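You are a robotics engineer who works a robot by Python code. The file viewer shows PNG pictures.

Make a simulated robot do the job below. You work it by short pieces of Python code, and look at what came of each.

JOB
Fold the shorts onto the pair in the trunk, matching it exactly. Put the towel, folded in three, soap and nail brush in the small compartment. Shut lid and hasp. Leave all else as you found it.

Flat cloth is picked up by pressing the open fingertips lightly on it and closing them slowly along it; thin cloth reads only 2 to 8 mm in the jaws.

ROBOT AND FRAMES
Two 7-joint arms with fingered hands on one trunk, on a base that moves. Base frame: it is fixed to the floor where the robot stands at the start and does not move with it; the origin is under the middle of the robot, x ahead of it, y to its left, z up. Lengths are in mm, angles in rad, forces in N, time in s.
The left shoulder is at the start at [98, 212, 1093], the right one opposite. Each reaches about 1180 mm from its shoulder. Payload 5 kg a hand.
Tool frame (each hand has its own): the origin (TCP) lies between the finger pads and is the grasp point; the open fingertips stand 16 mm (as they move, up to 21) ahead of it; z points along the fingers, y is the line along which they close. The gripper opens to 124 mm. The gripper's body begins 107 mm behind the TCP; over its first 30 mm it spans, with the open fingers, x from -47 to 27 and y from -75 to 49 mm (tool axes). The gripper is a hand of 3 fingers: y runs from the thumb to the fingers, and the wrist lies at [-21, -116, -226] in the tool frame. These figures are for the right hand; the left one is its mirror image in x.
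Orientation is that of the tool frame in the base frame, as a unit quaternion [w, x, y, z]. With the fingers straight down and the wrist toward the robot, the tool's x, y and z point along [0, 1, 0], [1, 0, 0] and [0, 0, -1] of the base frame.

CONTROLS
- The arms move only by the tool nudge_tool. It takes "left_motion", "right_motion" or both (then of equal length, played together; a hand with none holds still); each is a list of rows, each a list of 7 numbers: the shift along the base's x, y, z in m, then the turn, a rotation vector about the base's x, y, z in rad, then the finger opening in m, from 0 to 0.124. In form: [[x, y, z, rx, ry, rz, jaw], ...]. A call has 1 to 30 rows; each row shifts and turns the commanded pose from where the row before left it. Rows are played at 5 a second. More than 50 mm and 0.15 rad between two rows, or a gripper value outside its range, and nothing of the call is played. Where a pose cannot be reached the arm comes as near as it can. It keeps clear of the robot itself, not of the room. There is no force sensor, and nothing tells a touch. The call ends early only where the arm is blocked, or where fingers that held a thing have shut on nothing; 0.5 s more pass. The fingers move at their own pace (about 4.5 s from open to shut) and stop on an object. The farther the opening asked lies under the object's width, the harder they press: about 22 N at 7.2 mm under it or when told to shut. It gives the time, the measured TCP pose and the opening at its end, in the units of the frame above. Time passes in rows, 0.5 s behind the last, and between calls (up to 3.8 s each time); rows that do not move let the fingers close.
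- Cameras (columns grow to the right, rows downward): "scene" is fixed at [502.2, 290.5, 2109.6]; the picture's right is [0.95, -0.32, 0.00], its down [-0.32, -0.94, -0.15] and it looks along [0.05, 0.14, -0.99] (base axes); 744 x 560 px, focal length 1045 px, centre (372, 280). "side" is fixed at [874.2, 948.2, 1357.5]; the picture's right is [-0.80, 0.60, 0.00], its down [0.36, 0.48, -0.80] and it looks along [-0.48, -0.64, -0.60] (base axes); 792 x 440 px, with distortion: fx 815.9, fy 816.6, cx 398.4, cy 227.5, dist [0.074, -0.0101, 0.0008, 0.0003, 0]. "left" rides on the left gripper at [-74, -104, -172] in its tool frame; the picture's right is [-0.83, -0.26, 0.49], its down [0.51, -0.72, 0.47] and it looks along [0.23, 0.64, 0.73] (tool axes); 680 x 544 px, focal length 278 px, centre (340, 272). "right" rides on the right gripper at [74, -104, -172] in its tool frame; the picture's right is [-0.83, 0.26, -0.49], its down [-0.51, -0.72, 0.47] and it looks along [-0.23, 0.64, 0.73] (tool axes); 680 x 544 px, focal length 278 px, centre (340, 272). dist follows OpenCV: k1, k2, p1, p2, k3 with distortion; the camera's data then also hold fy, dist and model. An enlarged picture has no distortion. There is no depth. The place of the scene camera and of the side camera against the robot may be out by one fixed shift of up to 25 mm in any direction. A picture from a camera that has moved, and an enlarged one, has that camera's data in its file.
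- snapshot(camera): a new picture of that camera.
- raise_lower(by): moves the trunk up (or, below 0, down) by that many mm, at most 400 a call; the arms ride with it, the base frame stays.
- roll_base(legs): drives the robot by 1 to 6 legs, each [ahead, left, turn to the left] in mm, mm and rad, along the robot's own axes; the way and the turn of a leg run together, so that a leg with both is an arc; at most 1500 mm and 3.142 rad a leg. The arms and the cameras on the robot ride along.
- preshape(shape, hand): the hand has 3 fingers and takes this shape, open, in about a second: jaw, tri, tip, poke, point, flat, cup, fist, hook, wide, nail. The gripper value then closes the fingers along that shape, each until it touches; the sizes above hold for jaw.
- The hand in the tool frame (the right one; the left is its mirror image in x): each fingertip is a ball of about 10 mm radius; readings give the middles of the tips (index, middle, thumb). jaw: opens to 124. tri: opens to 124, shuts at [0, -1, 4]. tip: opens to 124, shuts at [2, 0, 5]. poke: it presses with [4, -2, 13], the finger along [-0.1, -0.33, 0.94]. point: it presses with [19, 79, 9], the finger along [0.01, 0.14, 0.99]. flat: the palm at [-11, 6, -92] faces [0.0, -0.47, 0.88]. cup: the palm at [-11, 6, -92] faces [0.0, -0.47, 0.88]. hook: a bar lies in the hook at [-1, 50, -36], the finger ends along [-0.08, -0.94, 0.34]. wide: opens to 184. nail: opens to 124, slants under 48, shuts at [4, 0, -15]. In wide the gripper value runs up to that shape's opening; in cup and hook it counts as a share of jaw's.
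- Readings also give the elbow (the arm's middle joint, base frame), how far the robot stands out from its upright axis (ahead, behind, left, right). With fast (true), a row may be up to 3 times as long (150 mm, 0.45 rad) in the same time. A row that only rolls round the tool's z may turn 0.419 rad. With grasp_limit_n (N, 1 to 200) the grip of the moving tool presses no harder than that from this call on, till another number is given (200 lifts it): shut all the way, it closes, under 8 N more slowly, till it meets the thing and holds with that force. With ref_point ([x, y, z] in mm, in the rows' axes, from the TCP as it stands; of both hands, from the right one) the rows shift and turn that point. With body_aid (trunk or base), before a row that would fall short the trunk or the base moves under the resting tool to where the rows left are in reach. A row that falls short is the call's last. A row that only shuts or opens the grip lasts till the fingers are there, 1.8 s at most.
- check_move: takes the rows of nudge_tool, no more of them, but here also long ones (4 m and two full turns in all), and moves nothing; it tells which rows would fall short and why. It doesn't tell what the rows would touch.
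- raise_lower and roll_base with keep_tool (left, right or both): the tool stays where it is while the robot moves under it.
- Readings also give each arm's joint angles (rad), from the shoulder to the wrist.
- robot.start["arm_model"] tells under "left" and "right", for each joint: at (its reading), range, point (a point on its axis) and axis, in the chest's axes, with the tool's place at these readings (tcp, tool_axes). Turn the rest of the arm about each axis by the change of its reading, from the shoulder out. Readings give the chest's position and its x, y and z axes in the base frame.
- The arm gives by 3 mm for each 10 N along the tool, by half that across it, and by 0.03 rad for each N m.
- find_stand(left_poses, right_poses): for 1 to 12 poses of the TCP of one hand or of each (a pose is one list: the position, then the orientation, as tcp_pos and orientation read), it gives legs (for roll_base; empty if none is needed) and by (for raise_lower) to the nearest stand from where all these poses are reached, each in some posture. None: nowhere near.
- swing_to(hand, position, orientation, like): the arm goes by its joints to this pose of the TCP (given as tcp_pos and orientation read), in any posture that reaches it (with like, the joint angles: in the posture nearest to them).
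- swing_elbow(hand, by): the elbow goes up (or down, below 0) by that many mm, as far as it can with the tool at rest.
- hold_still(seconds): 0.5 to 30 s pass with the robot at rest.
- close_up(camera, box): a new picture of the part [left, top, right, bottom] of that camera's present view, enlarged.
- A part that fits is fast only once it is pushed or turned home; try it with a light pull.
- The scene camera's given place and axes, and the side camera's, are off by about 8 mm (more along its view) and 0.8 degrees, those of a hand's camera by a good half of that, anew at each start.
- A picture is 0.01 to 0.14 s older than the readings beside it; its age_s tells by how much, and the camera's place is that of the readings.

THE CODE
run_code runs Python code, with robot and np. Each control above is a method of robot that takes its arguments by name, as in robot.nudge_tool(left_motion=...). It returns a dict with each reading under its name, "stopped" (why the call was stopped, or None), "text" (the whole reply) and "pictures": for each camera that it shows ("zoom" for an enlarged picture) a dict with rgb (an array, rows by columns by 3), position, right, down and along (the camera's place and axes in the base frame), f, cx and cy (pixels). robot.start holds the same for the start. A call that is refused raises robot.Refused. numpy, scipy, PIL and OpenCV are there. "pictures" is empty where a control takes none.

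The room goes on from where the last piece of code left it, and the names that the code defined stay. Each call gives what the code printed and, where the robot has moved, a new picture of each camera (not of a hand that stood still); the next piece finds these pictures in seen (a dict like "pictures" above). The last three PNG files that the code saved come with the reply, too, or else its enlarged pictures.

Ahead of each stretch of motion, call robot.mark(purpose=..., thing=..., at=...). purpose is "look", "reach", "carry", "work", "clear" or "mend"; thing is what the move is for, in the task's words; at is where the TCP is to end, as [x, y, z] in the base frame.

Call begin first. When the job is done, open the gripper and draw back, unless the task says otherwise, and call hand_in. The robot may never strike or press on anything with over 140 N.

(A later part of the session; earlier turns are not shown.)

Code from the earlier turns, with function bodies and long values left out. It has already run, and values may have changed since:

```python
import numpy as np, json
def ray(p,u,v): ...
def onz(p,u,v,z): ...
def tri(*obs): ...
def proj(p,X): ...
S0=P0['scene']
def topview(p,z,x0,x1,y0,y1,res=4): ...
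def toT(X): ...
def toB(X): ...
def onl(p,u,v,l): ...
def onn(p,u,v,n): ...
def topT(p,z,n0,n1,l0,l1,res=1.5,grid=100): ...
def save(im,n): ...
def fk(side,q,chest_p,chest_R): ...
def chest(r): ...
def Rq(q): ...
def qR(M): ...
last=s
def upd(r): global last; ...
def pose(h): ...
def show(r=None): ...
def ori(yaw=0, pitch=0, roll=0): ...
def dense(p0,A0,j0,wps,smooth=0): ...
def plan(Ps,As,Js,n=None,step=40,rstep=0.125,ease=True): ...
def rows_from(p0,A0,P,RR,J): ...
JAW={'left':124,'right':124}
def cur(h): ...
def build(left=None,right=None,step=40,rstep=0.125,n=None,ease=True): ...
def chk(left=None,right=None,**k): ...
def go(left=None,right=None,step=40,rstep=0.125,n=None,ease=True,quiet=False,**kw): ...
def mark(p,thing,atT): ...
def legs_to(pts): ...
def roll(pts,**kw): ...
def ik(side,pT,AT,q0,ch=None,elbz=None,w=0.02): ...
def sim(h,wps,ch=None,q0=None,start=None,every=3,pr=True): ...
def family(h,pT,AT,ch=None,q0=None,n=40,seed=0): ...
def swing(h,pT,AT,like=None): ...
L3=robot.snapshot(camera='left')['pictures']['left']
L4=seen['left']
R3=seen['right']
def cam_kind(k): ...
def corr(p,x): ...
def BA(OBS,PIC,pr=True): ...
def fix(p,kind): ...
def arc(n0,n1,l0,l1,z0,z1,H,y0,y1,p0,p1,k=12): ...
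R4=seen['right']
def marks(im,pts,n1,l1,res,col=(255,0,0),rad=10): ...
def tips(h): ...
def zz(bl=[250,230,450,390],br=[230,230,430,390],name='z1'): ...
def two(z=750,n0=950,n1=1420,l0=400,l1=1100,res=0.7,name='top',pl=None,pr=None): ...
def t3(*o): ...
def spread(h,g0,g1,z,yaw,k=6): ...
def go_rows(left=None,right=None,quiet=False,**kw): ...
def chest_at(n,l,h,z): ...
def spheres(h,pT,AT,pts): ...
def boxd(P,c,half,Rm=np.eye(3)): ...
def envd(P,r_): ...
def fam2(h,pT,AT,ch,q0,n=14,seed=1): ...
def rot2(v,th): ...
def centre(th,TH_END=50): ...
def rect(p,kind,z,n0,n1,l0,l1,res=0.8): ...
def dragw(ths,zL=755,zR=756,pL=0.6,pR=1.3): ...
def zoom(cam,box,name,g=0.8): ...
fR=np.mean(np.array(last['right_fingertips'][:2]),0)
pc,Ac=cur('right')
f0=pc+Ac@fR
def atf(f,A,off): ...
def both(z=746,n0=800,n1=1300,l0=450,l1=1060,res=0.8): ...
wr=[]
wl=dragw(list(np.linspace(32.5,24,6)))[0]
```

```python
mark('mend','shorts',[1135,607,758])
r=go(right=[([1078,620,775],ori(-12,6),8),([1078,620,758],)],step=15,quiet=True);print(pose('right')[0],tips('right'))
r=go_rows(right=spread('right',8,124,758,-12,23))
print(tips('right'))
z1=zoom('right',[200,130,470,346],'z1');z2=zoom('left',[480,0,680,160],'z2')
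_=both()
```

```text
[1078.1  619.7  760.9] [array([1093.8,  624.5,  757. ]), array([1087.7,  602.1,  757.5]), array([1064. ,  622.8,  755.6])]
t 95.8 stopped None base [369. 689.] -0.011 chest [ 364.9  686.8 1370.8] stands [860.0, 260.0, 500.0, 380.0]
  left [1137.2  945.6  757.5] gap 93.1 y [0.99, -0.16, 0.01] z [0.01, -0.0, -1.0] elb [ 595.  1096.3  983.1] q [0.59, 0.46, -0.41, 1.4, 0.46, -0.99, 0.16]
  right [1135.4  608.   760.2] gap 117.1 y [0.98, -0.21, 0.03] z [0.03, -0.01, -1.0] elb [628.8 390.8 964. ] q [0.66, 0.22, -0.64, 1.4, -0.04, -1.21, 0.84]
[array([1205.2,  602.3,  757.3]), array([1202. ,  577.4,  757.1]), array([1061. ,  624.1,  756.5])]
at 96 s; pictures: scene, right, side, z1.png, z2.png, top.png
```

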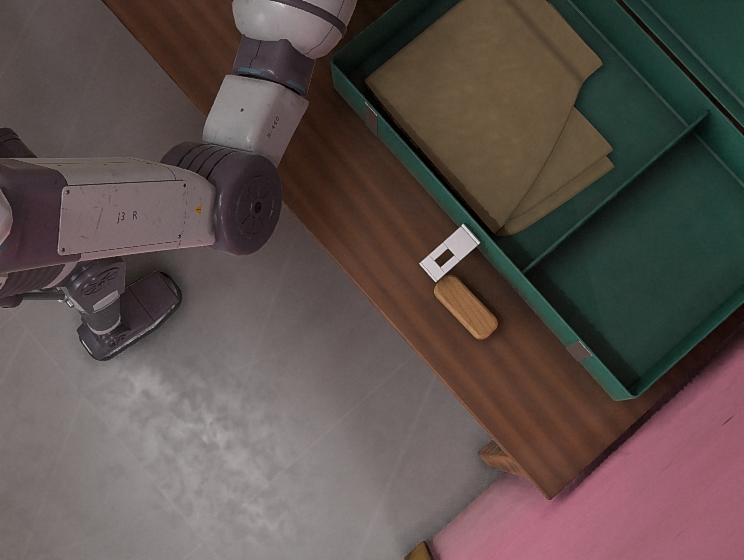

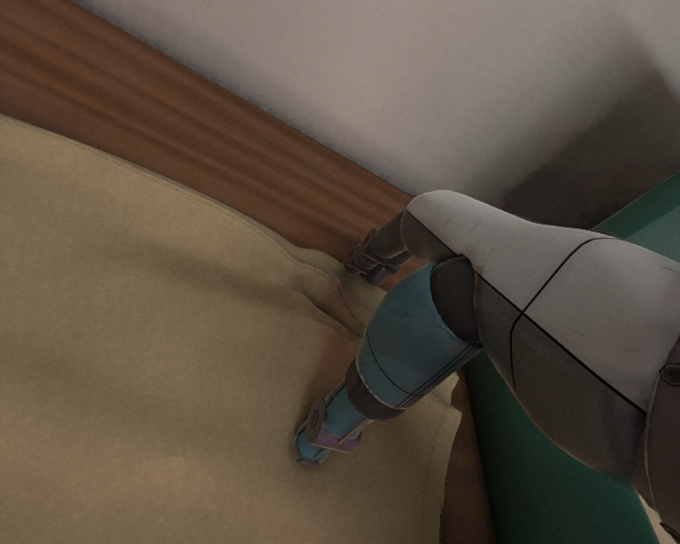

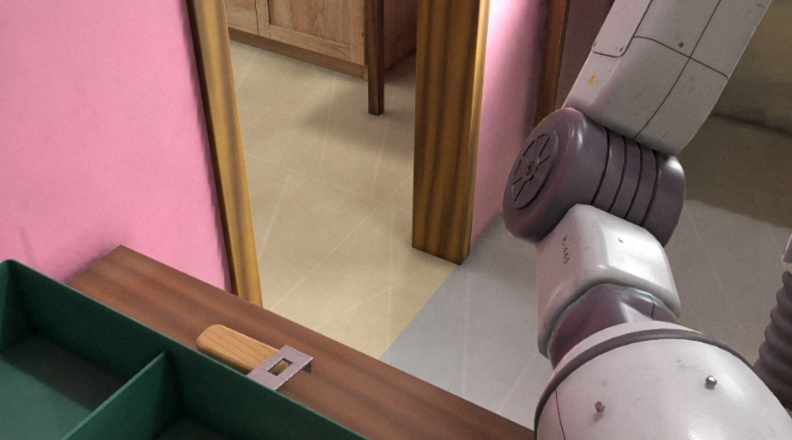

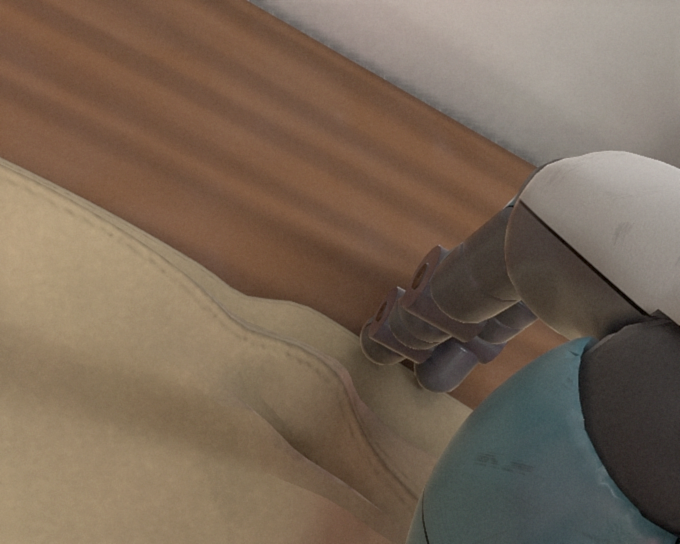

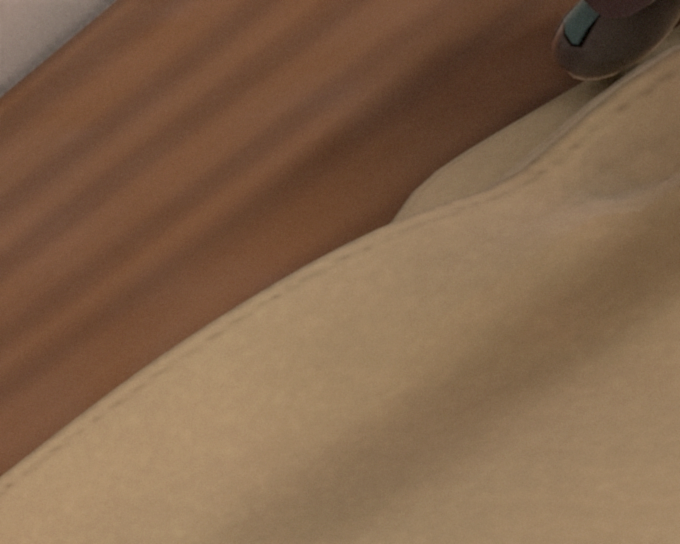

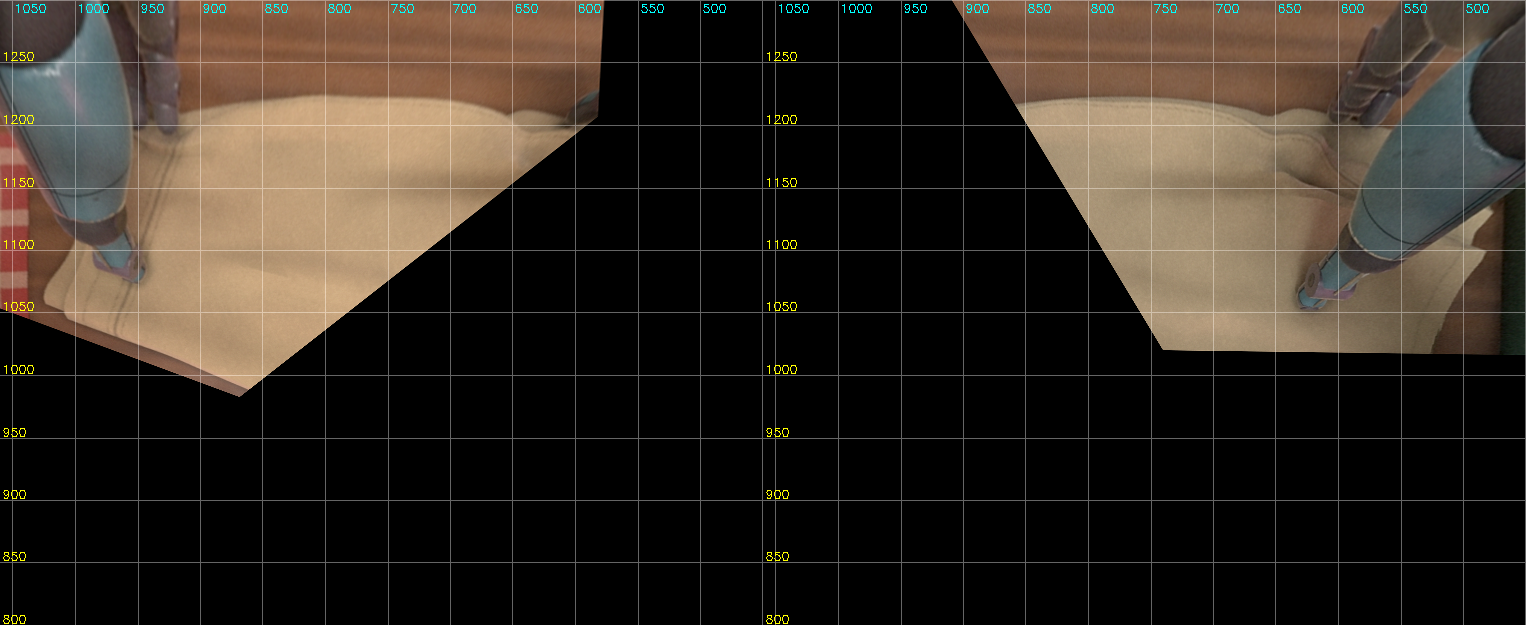

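```python
mark('mend','shorts',[1010,585,850])
r=go(left=[([1137,945,790],None,100),([1090,860,860],ori(-30),70)],right=[([1135,608,795],None,115),([1010,585,850],ori(-15,0),50)],step=22)
Lb,Rb=both(n0=850,n1=1300,l0=420,l1=1060)
z1=zoom('right',[230,190,480,390],'z1');z2=zoom('left',[400,100,680,324],'z2')
```

```text
t 98.2 stopped None base [369. 689.] -0.011 chest [ 365.1  686.7 1370.8] stands [810.0, 260.0, 530.0, 430.0]
  left [1089.9  860.3  861.1] gap 67.0 y [0.86, -0.5, 0.0] z [0.0, 0.0, -1.0] elb [ 605.7 1121.2 1002.9] q [0.64, 0.52, -0.48, 1.66, 0.7, -1.18, -0.04]
  right [1011.6  584.7  851.5] gap 53.0 y [0.97, -0.26, 0.01] z [0.0, -0.01, -1.0] elb [560.  336.4 943. ] q [0.51, 0.33, -0.6, 1.88, -0.04, -1.55, 0.86]
at 98 s; pictures: scene, right, left, side, top.png, z1.png, z2.png
```

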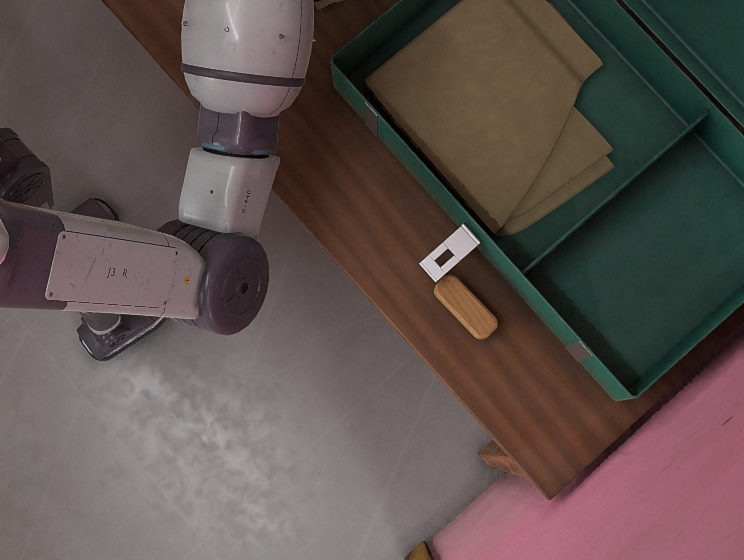

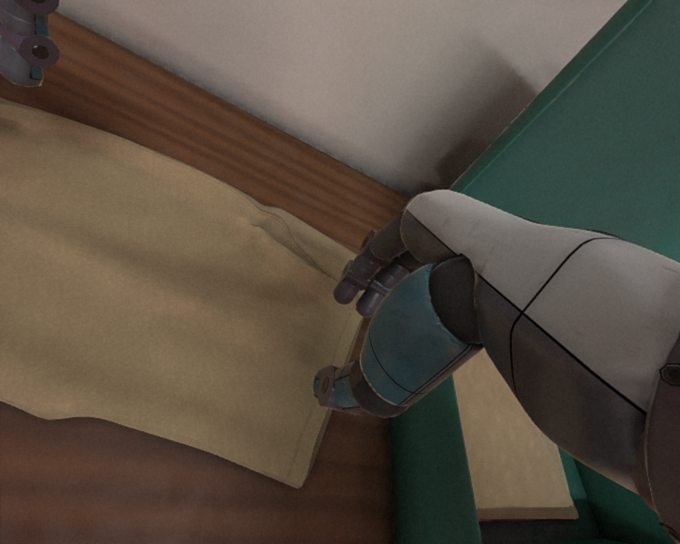

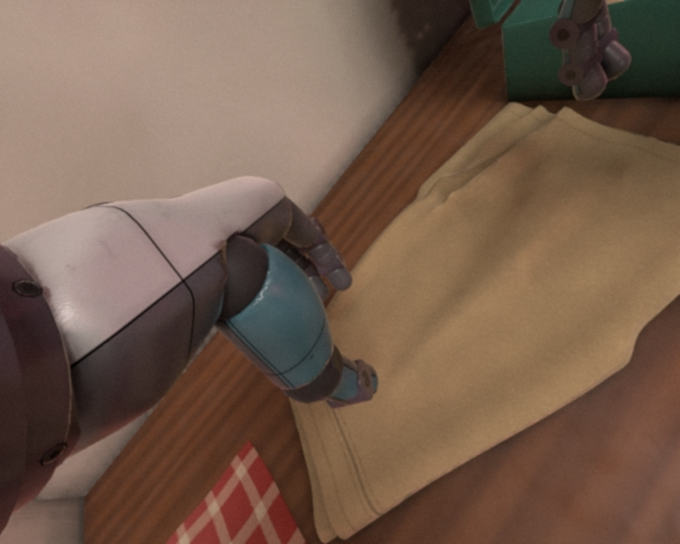

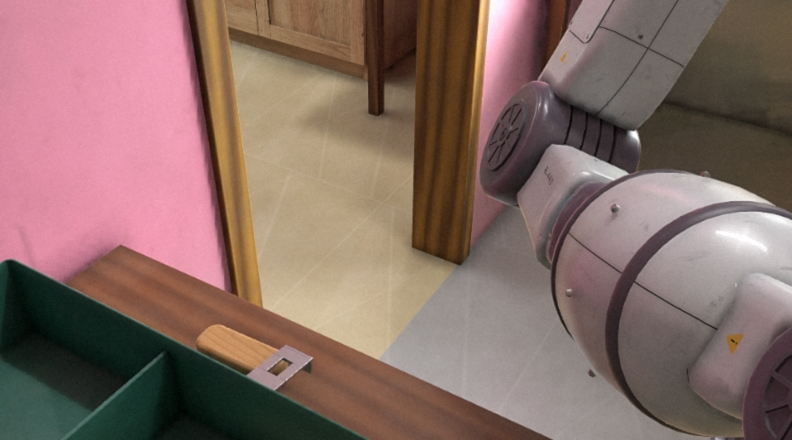

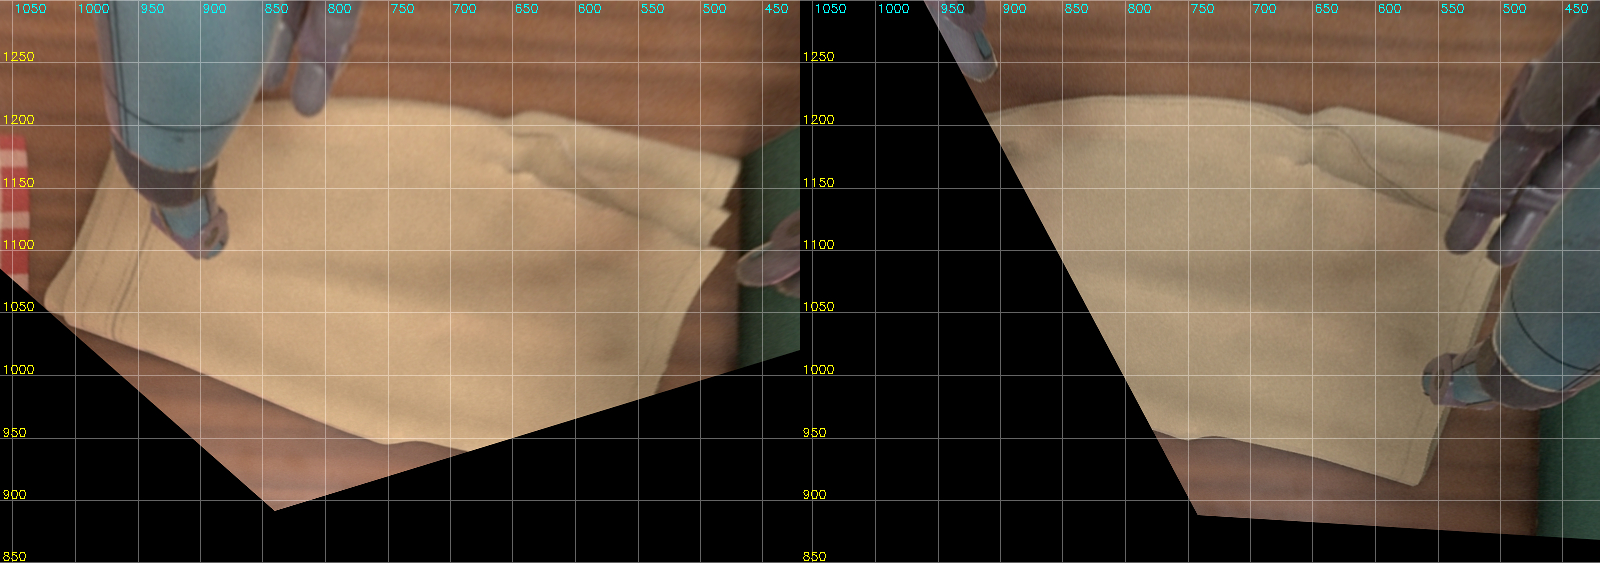

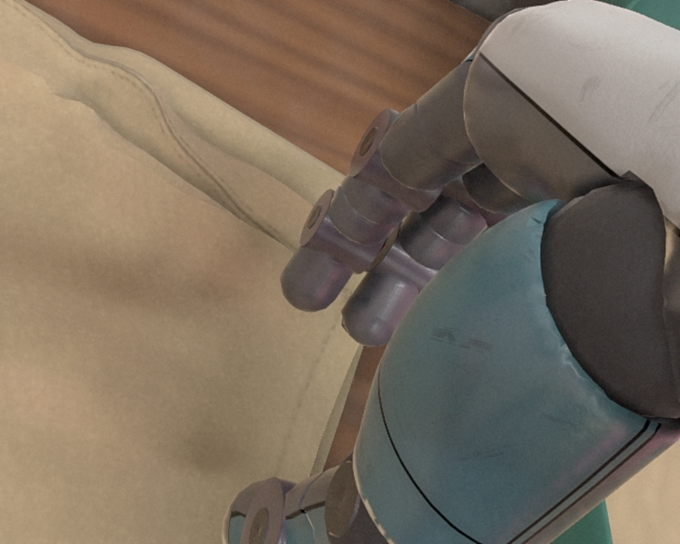

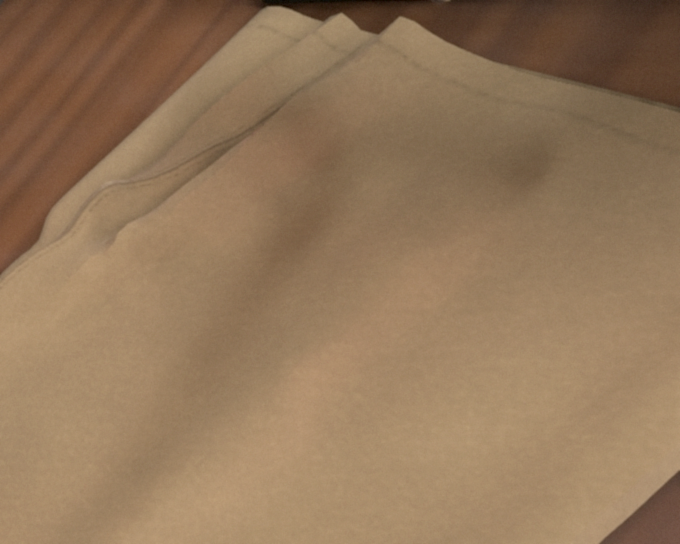

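```python
yaw=-19;d=np.array([np.cos(np.radians(yaw)),np.sin(np.radians(yaw)),0])
fm=np.array([1127,529,0.]);A=ori(yaw,0.4);p=fm-A@np.array([-4,35.5,0]);p[2]=757.3
mark('mend','shorts',p+d*37)
r=go(right=[(p+[3,0,40],A,50),(p+[3,0,15],),(p,)],step=18,quiet=True);print(pose('right')[0],tips('right'))
z1=zoom('right',[230,190,480,390],'z1');z2=zoom('left',[460,70,620,198],'z2')
```

```text
[1096.4  544.1  760.5] [array([1130.6,  540.4,  755.8]), array([1123.5,  518.2,  756.2]), array([1062.5,  556.4,  756.6])]
at 101 s; pictures: scene, right, side, z1.png, z2.png
```

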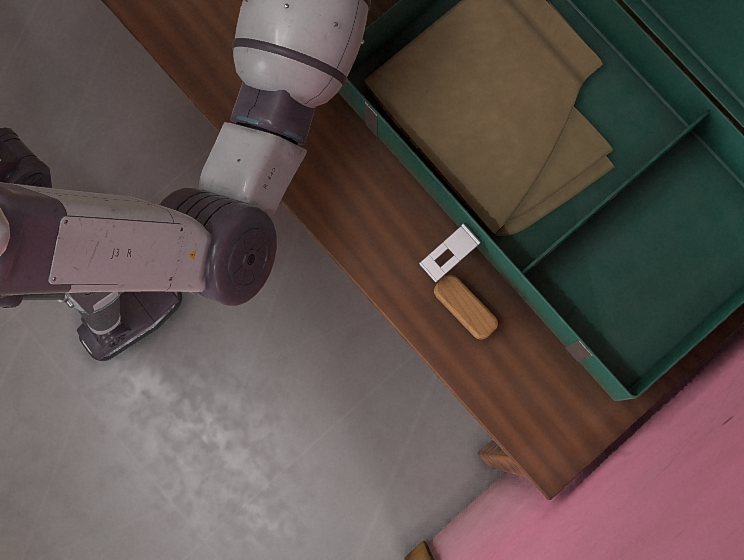

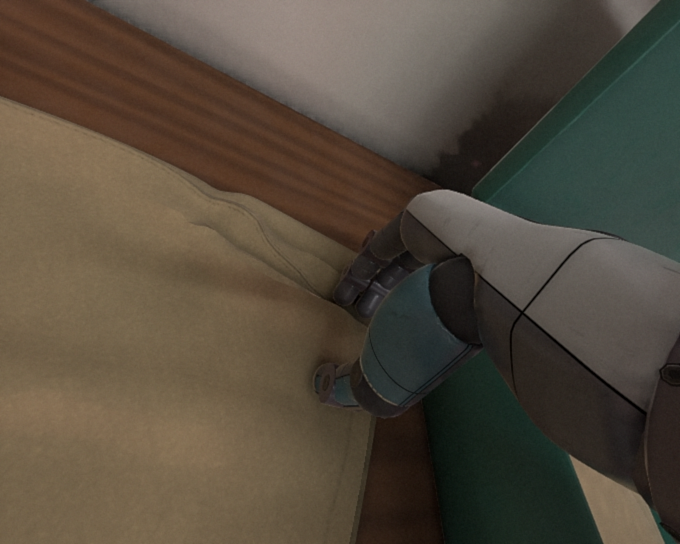

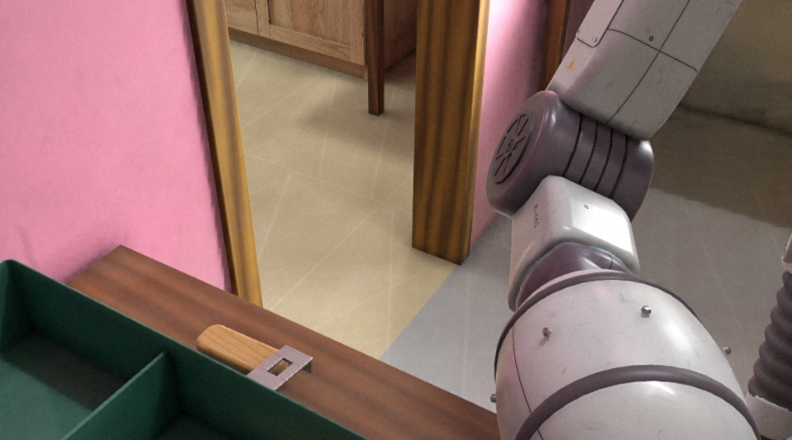

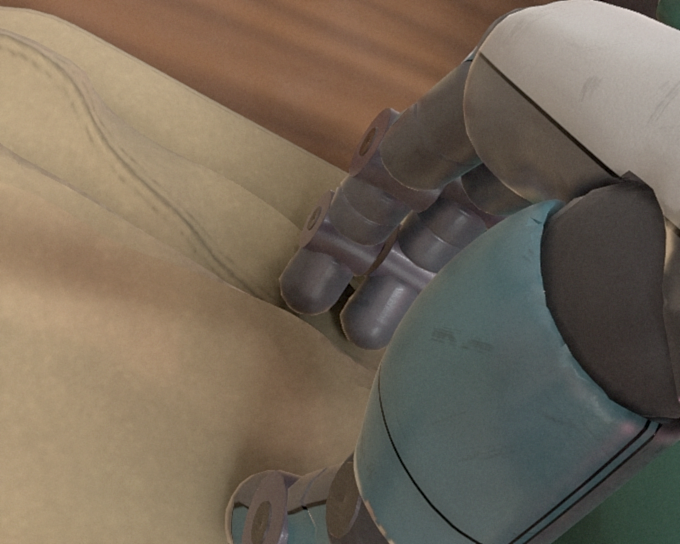

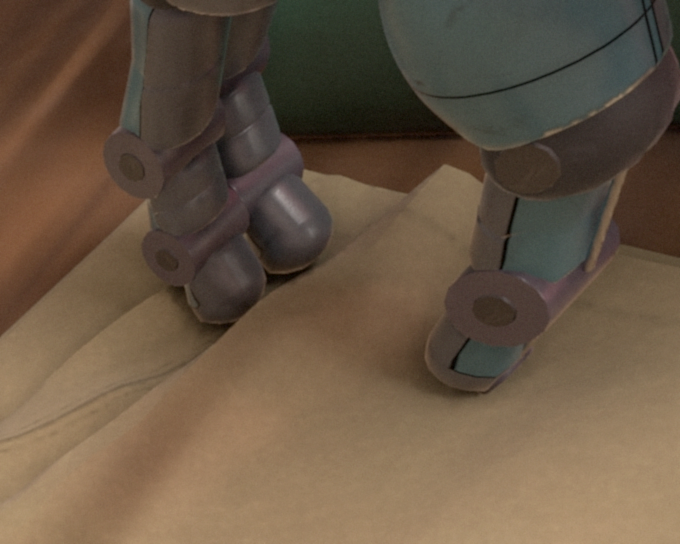

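```python
p0=cur('right')[0]
w=[(p0+d*(g-50)/2+[0,0,-0.3],ori(yaw,0.4+0.6*(g-50)/70),g) for g in np.linspace(55,120,14)]
r=go_rows(right=w)
print(tips('right'))
z1=zoom('right',[230,190,480,390],'z1');z2=zoom('left',[440,50,620,194],'z2')
```

```text
t 104.0 stopped None base [369. 689.] -0.011 chest [ 365.3  686.8 1371. ] stands [850.0, 260.0, 530.0, 410.0]
  left [1090.   860.   861.2] gap 69.1 y [0.86, -0.5, 0.0] z [0.0, 0.0, -1.0] elb [ 605.7 1121.2 1002.9] q [0.64, 0.52, -0.48, 1.66, 0.7, -1.18, -0.04]
  right [1129.7  533.2  759.1] gap 113.0 y [0.94, -0.33, 0.02] z [0.01, -0.01, -1.0] elb [613.1 359.4 962.9] q [0.63, 0.28, -0.57, 1.44, -0.04, -1.25, 0.88]
[array([1198.3,  519.1,  755.1]), array([1189.8,  496.8,  754.9]), array([1060.6,  556.7,  757. ])]
at 104 s; pictures: scene, right, side, z1.png, z2.png
```

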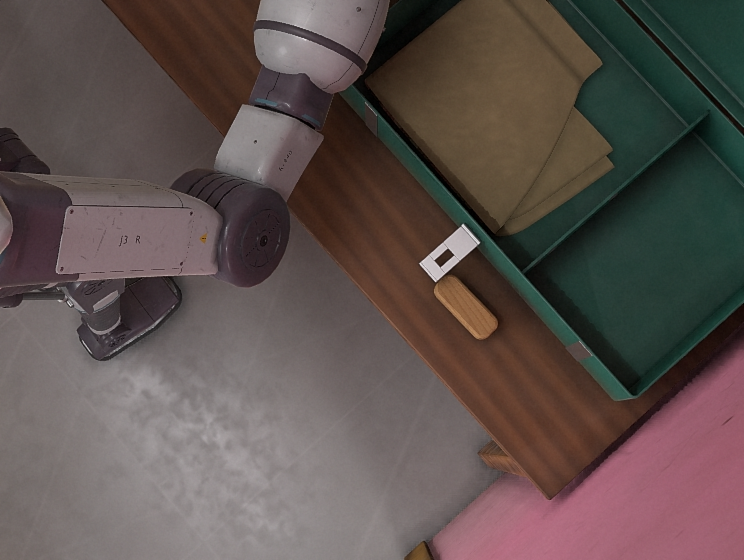

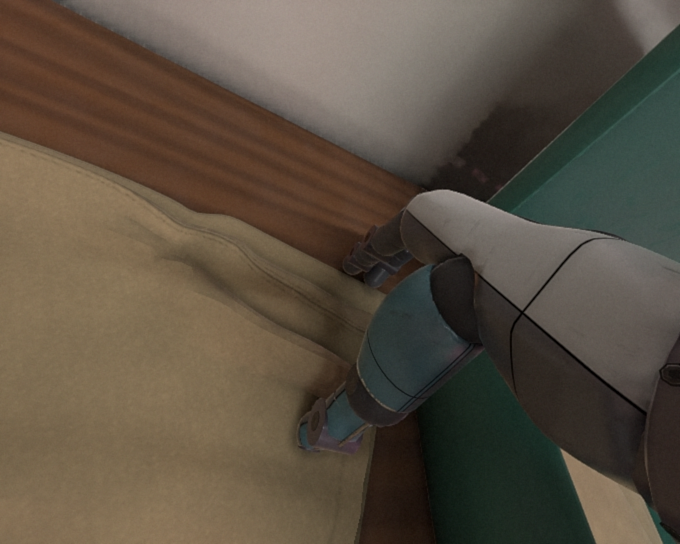

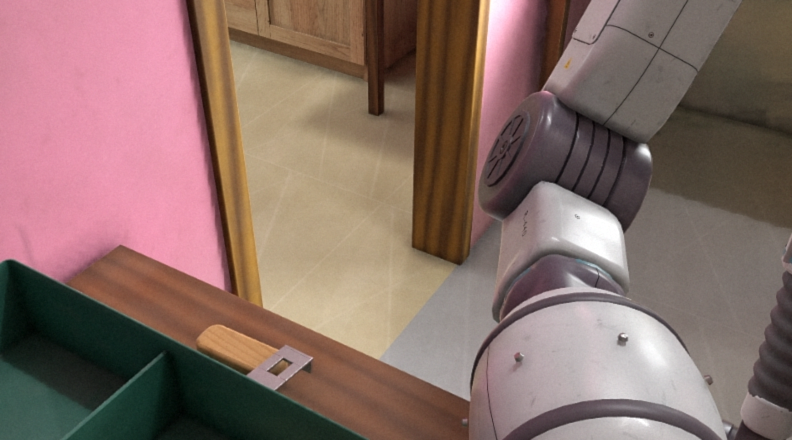

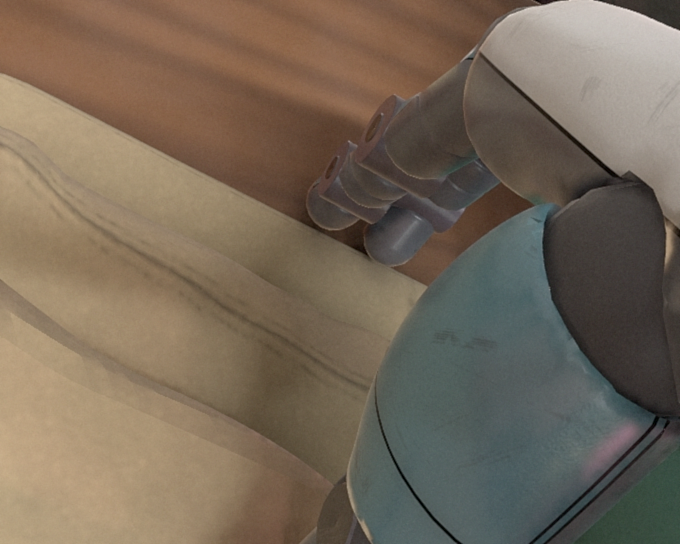

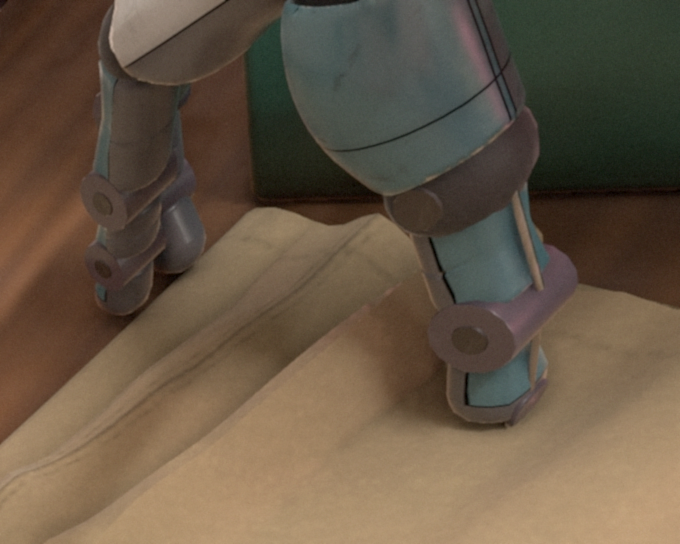

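```python
fm=np.array([1126,532,0.]);A=ori(yaw,0.4);p=fm-A@np.array([-4,35.5,0]);p[2]=757.0
pc=cur('right')[0]
mark('mend','shorts',p+d*30)
r=go(right=[(pc+[0,0,25],None,112),(p+[2,0,32],A,50)],n=13,ease=False,quiet=True)
r=go(right=[(p+[2,0,12],),(p,)],step=18,quiet=True);print(pose('right')[0],tips('right'))
z3=zoom('left',[440,50,620,194],'z3')
w=[(p+d*(g-50)/2+[0,0,-0.5],ori(yaw,0.4+0.3*(g-50)/70),g) for g in np.linspace(55,110,12)]
r=go_rows(right=w)
z1=zoom('right',[230,190,480,390],'z1');z2=zoom('left',[440,50,620,194],'z2')
```

```text
[1096.1  547.2  760.3] [array([1131.4,  543.1,  756.3]), array([1124.1,  521.4,  756.7]), array([1061.6,  559.2,  756.3])]
t 111.3 stopped None base [369. 689.] -0.011 chest [ 364.6  687.1 1371.1] stands [840.0, 260.0, 530.0, 410.0]
  left [1089.9  860.1  861.5] gap 69.1 y [0.86, -0.5, 0.0] z [0.0, 0.0, -1.0] elb [ 605.8 1120.9 1004. ] q [0.64, 0.52, -0.48, 1.66, 0.7, -1.18, -0.04]
  right [1124.2  539.   760. ] gap 113.4 y [0.94, -0.33, 0.01] z [0.01, -0.01, -1.0] elb [609.8 362.  961.1] q [0.62, 0.27, -0.57, 1.45, -0.04, -1.26, 0.88]
at 112 s; pictures: scene, right, side, z3.png, z1.png, z2.png
```

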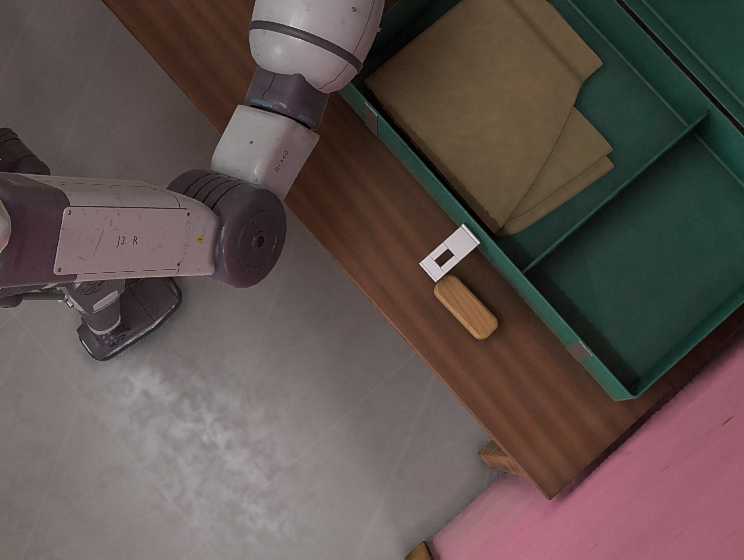

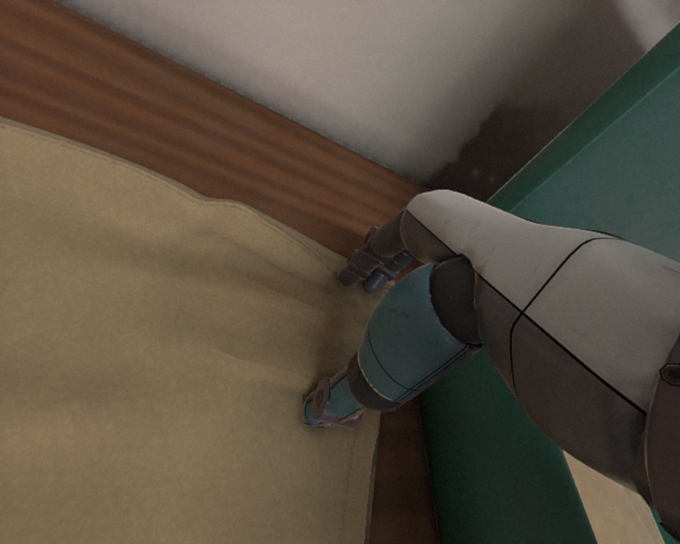

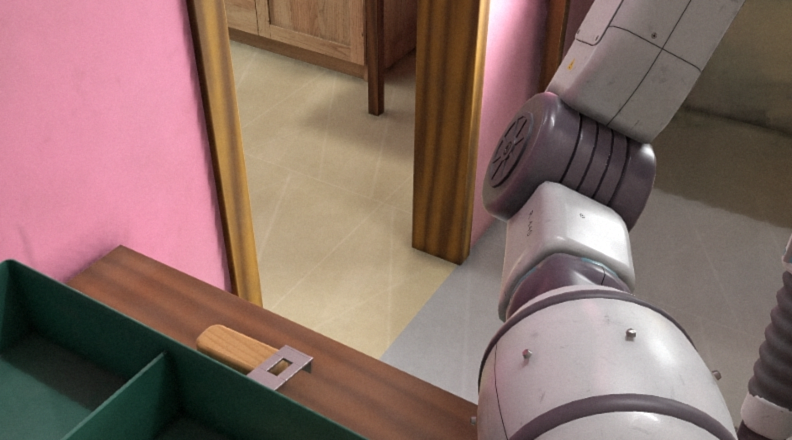

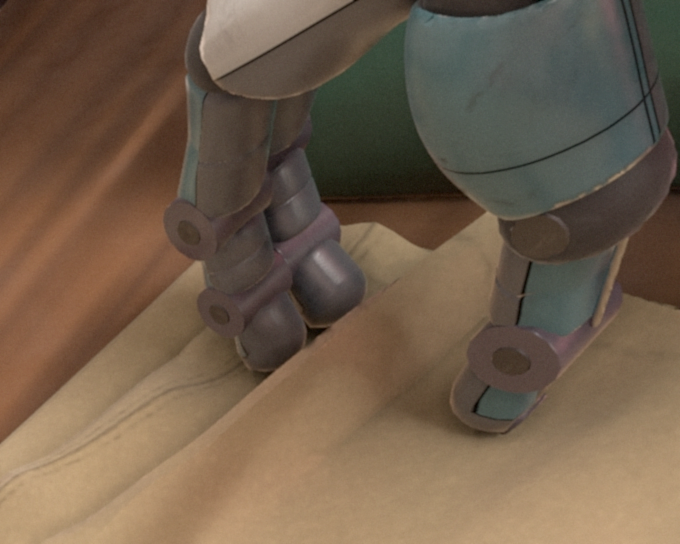

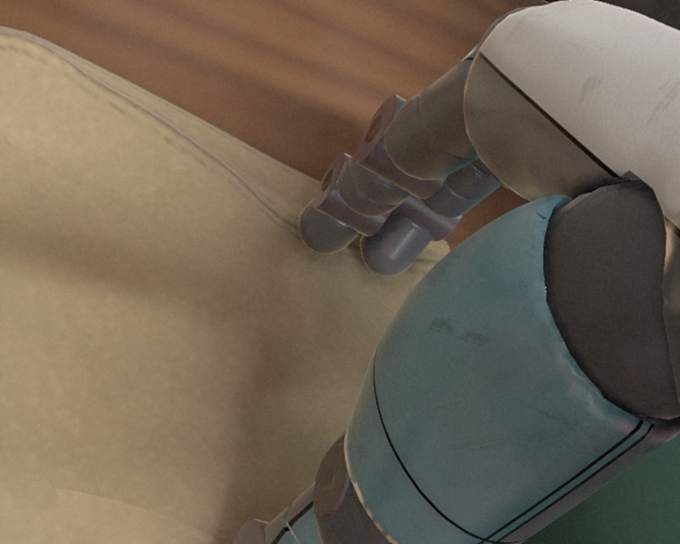

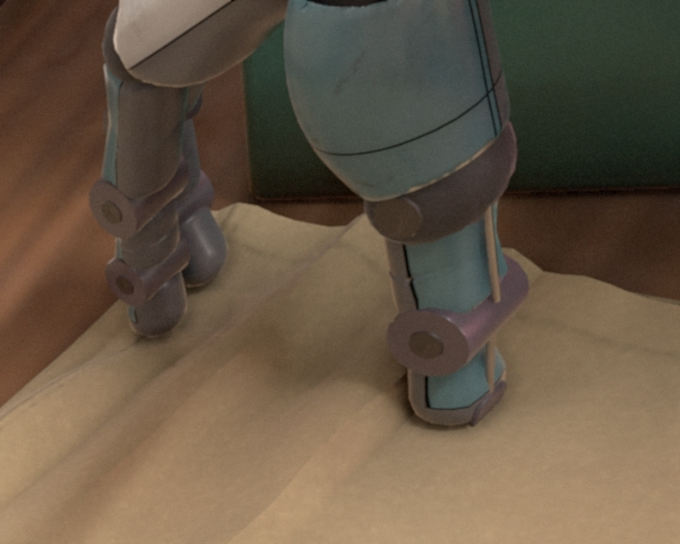

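```python
print('model FL corner',t3((S0,'S',366,80),(R3,'R',165,485),(R4,'R',166,482)))
print('model BL corner',t3((R3,'R',363,518),(R4,'R',341,514),(L3,'L',340,268),(L4,'L',384,208)))
for uv in [(366,80),(497,233),(505,236),(602,64),(613,149),(614,166),(462,0),(440,170)]: print(uv,toT(onz(fix(S0,'S'),*uv,750)))
zS=topT(fix(S0,'S'),750,830,1200,-130,480,res=0.6,grid=50);save(np.clip(255*(zS/255.)**0.75*1.2,0,255).astype(np.uint8),'model')
pR0=cur('right')[0]
wR=[(pR0+[0,0,35],None,105),([1150,600,845],ori(20),85),([1178,678,820],ori(68),72)]
wL=[([1040,830,865],ori(10),70),([978,765,820],ori(68),72)]
def simc(h,w,q0=None,start=None,ch=None):
    st=start or cur(h);d=dense(*st,JAW[h],w);n=plan(*d)[0];return d,n
def sim2(wl,wr,ch=None,ql=None,qr=None,sl=None,sr=None,every=3):
    Dl=dense(*(sl or cur('left')),0,wl);Dr=dense(*(sr or cur('right')),0,wr);n=max(plan(*Dl)[0],plan(*Dr)[0])
    Pl,Rl,_=plan(*Dl,n=n);Pr,Rr,_=plan(*Dr,n=n)
    ql=np.array(ql if ql is not None else last['left_joint angles']);qr=np.array(qr if qr is not None else last['right_joint angles'])
    for i in range(n):
        ql,el,pl=ik('left',Pl[i],Rl[i].as_matrix(),ql,ch=ch);qr,er,pr=ik('right',Pr[i],Rr[i].as_matrix(),qr,ch=ch)
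        if i%every==0 or i==n-1 or max(el,er)>3:
            a=spheres('left',Pl[i],Rl[i].as_matrix(),pl);c=spheres('right',Pr[i],Rr[i].as_matrix(),pr)
            dd=np.min(np.linalg.norm(a[0][:,None]-c[0][None],axis=2)-a[1][:,None]-c[1][None])
            ea={k:round(v) for k,v in envd(*a).items() if v<45};ec={k:round(v) for k,v in envd(*c).items() if v<45}
            print(i,'err',round(el,1),round(er,1),'arms',round(dd),'L',ea,pl[3].round(),np.round(ql,2).tolist(),'R',ec,pr[3].round(),np.round(qr,2).tolist())
    return ql,qr
ql,qr=sim2(wL+[([978,765,760],)],wR+[([1178,678,760],)])
```

```text
model FL corner (array([891.6, 435.4, 753.4]), [0.6, 0.7, 0.2])
model BL corner (array([1146.7,  425.2,  754.4]), [11.3, 9.8, 15.7, 17.4])
(366, 80) [892.9 436.1 750. ]
(497, 233) [882.6 163.1 750. ]
(505, 236) [887.8 153.1 750. ]
(602, 64) [1147.4  240.3  750. ]
(613, 149) [1076.5  144.2  750. ]
(614, 166) [1061.3  126.4  750. ]
(462, 0) [1067.   434.2  750. ]
(440, 170) [883.7 276.7 750. ]
0 err 0.0 0.0 arms 164 L {} [ 600. 1116.  997.] [0.62, 0.51, -0.48, 1.68, 0.64, -1.19, 0.03] R {'lid': 43, 'trunk': 35} [609. 357. 962.] [0.62, 0.28, -0.56, 1.48, -0.03, -1.29, 0.87]
3 err 0.0 0.0 arms 120 L {} [ 574. 1079.  964.] [0.53, 0.42, -0.44, 1.8, 0.29, -1.33, 0.42] R {} [631. 337. 981.] [0.68, 0.33, -0.6, 1.52, 0.18, -1.23, 0.62]
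6 err 0.0 0.0 arms 72 L {} [ 557. 1027.  938.] [0.48, 0.31, -0.44, 1.87, -0.01, -1.51, 0.72] R {} [ 661.  324. 1008.] [0.77, 0.36, -0.65, 1.48, 0.45, -1.15, 0.29]
9 err 0.0 0.0 arms 37 L {} [547. 965. 921.] [0.45, 0.18, -0.47, 1.84, -0.28, -1.68, 1.0] R {} [ 690.  332. 1029.] [0.85, 0.35, -0.71, 1.35, 0.73, -1.07, -0.11]
12 err 0.0 0.0 arms 22 L {} [542. 903. 914.] [0.44, 0.05, -0.47, 1.77, -0.5, -1.84, 1.26] R {} [ 723.  361. 1050.] [0.94, 0.28, -0.74, 1.16, 0.99, -1.07, -0.56]
15 err 0.0 0.0 arms 22 L {} [530. 865. 911.] [0.41, -0.03, -0.46, 1.63, -0.6, -1.86, 1.47] R {} [ 744.  406. 1060.] [0.98, 0.19, -0.74, 0.91, 1.13, -1.07, -0.92]
16 err 0.0 0.0 arms 22 L {} [526. 865. 910.] [0.4, -0.03, -0.46, 1.6, -0.59, -1.83, 1.49] R {} [ 744.  413. 1059.] [0.98, 0.17, -0.74, 0.86, 1.14, -1.05, -0.96]
at 112 s; pictures: model.png
```

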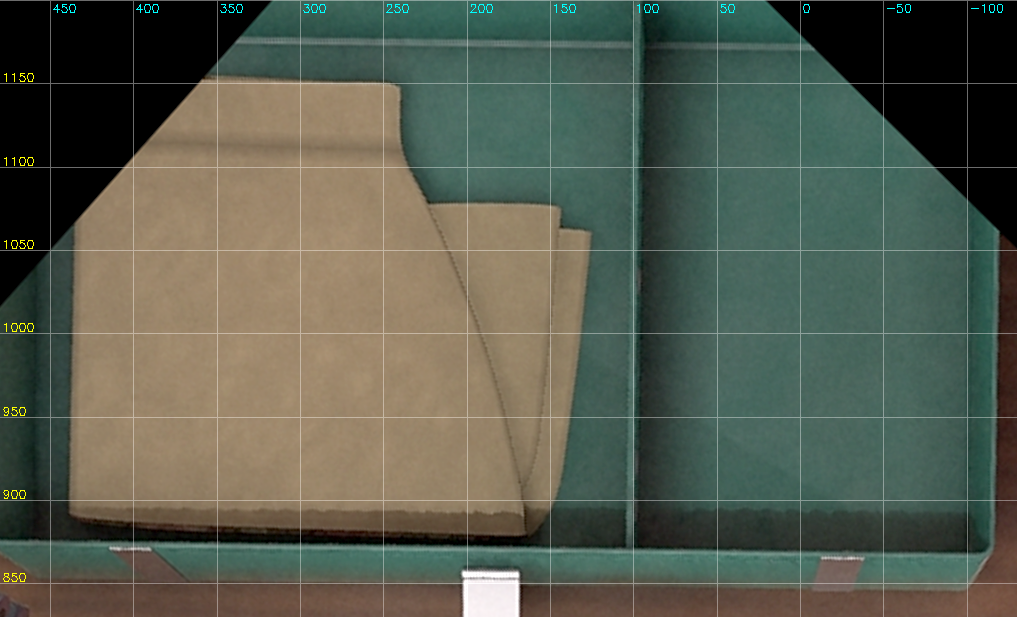

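```python
wR=[(pR0+[0,0,35],None,105),([1150,600,845],ori(20),85),([1176,672,825],ori(72),72)]
wL=[([1040,830,865],ori(10),70),([976,758,825],ori(62),72)]
mark('reach','shorts',wR[-1][0])
r=go(left=wL,right=wR,step=30)
Lb,Rb=both(n0=850,n1=1300,l0=420,l1=1060)
```

```text
t 115.4 stopped None base [369. 689.] -0.011 chest [ 365.   686.8 1371.2] stands [860.0, 260.0, 290.0, 390.0]
  left [976.  757.8 825.7] gap 71.0 y [0.47, 0.88, -0.0] z [-0.01, 0.0, -1.0] elb [543.6 885.2 915.1] q [0.44, 0.01, -0.51, 1.74, -0.54, -1.93, 1.38]
  right [1177.5  672.5  826.4] gap 72.3 y [0.31, 0.95, 0.0] z [0.01, -0.0, -1.0] elb [ 752.5  384.7 1075.9] q [1.02, 0.24, -0.78, 0.99, 1.18, -1.14, -0.92]
at 115 s; pictures: scene, right, left, side, top.png
```

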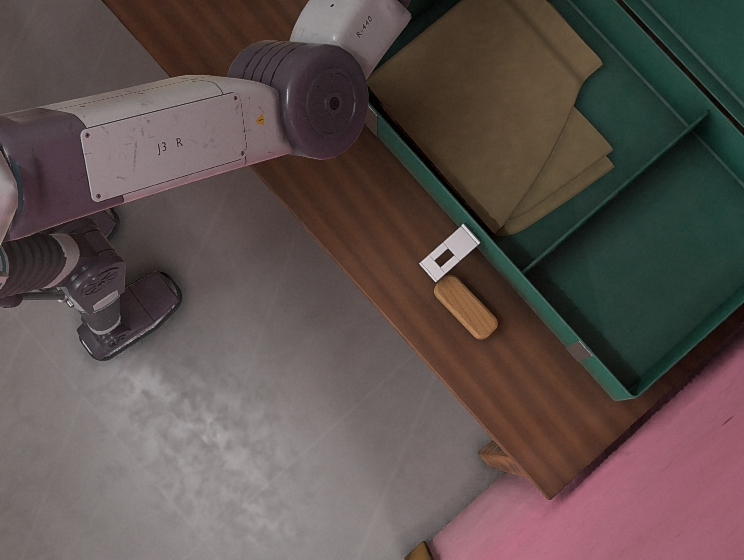

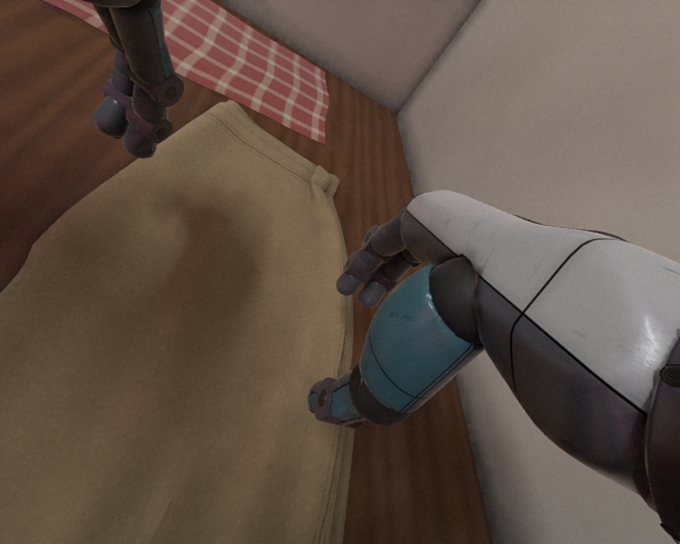

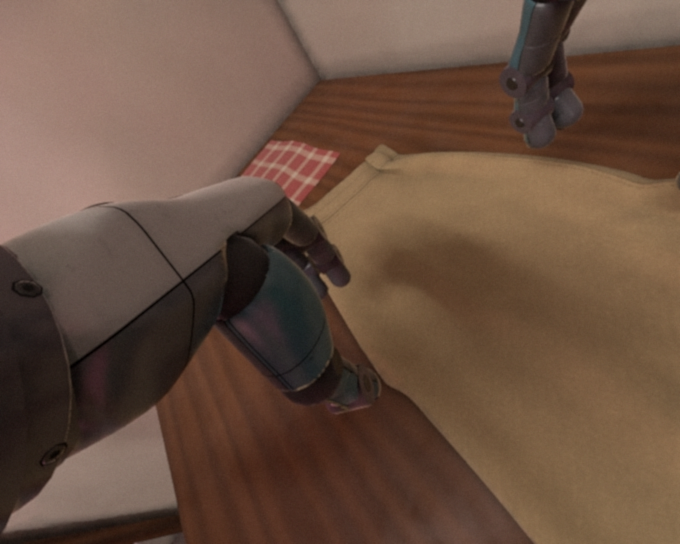

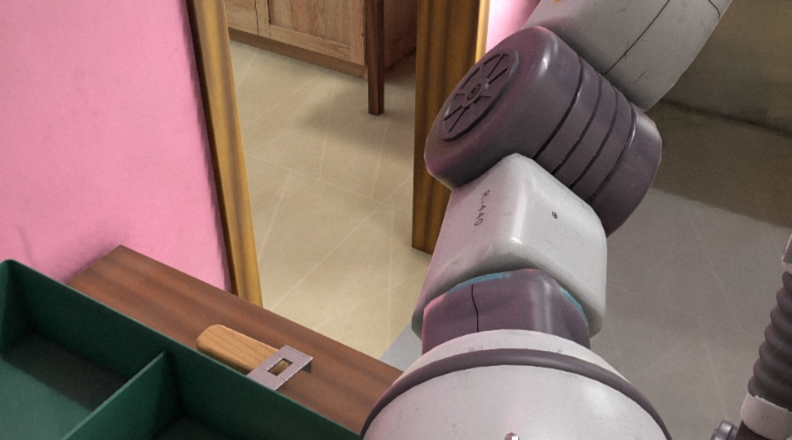

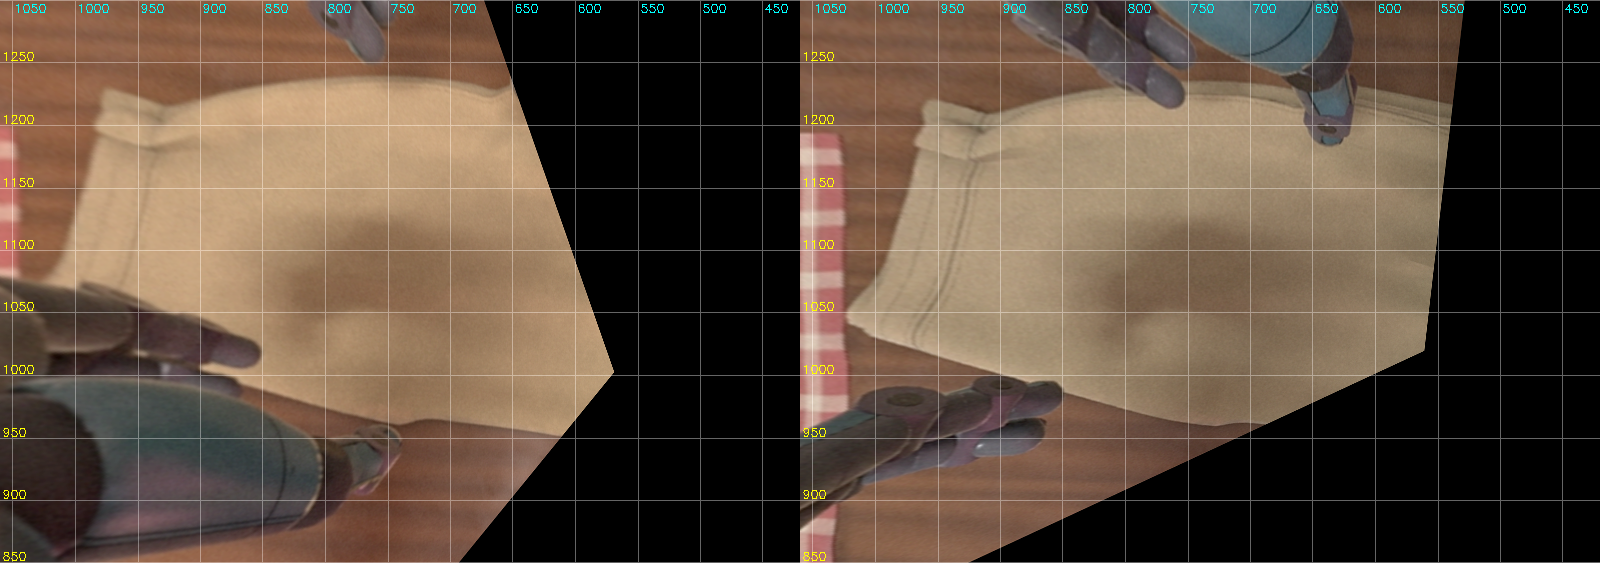

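```python
pinL=np.array([993,736.]);pinR=np.array([1190,676.])
mark('reach','shorts',[*pinR,755])
r=go(left=[([*pinL,785],ori(67,0.3),72),([*pinL,765],),([*pinL,753.5],)],right=[([*pinR,785],ori(78,0.3),72),([*pinR,765],),([*pinR,755],)],step=14)
print(tips('left'),tips('right'))
```

```text
t 117.2 stopped None base [369. 689.] -0.011 chest [ 363.2  686.9 1371.2] stands [870.0, 260.0, 290.0, 330.0]
  left [993.5 735.9 757.4] gap 71.5 y [0.4, 0.92, 0.01] z [-0.0, 0.01, -1.0] elb [560.9 874.7 921.9] q [0.48, -0.01, -0.56, 1.52, -0.51, -1.86, 1.58]
  right [1190.6  676.5  759.3] gap 72.2 y [0.21, 0.98, 0.01] z [0.01, 0.0, -1.0] elb [ 774.4  442.9 1092. ] q [1.08, 0.11, -0.76, 0.64, 1.27, -1.1, -1.25]
[array([1018.6,  773.5,  752.2]), array([995.6, 783.5, 753.2]), array([974.6, 693.4, 752.4])] [array([1192.4,  723.4,  754.8]), array([1215.7,  716.8,  755.6]), array([1180.4,  630. ,  755.1])]
at 117 s; pictures: scene, right, left, side
```

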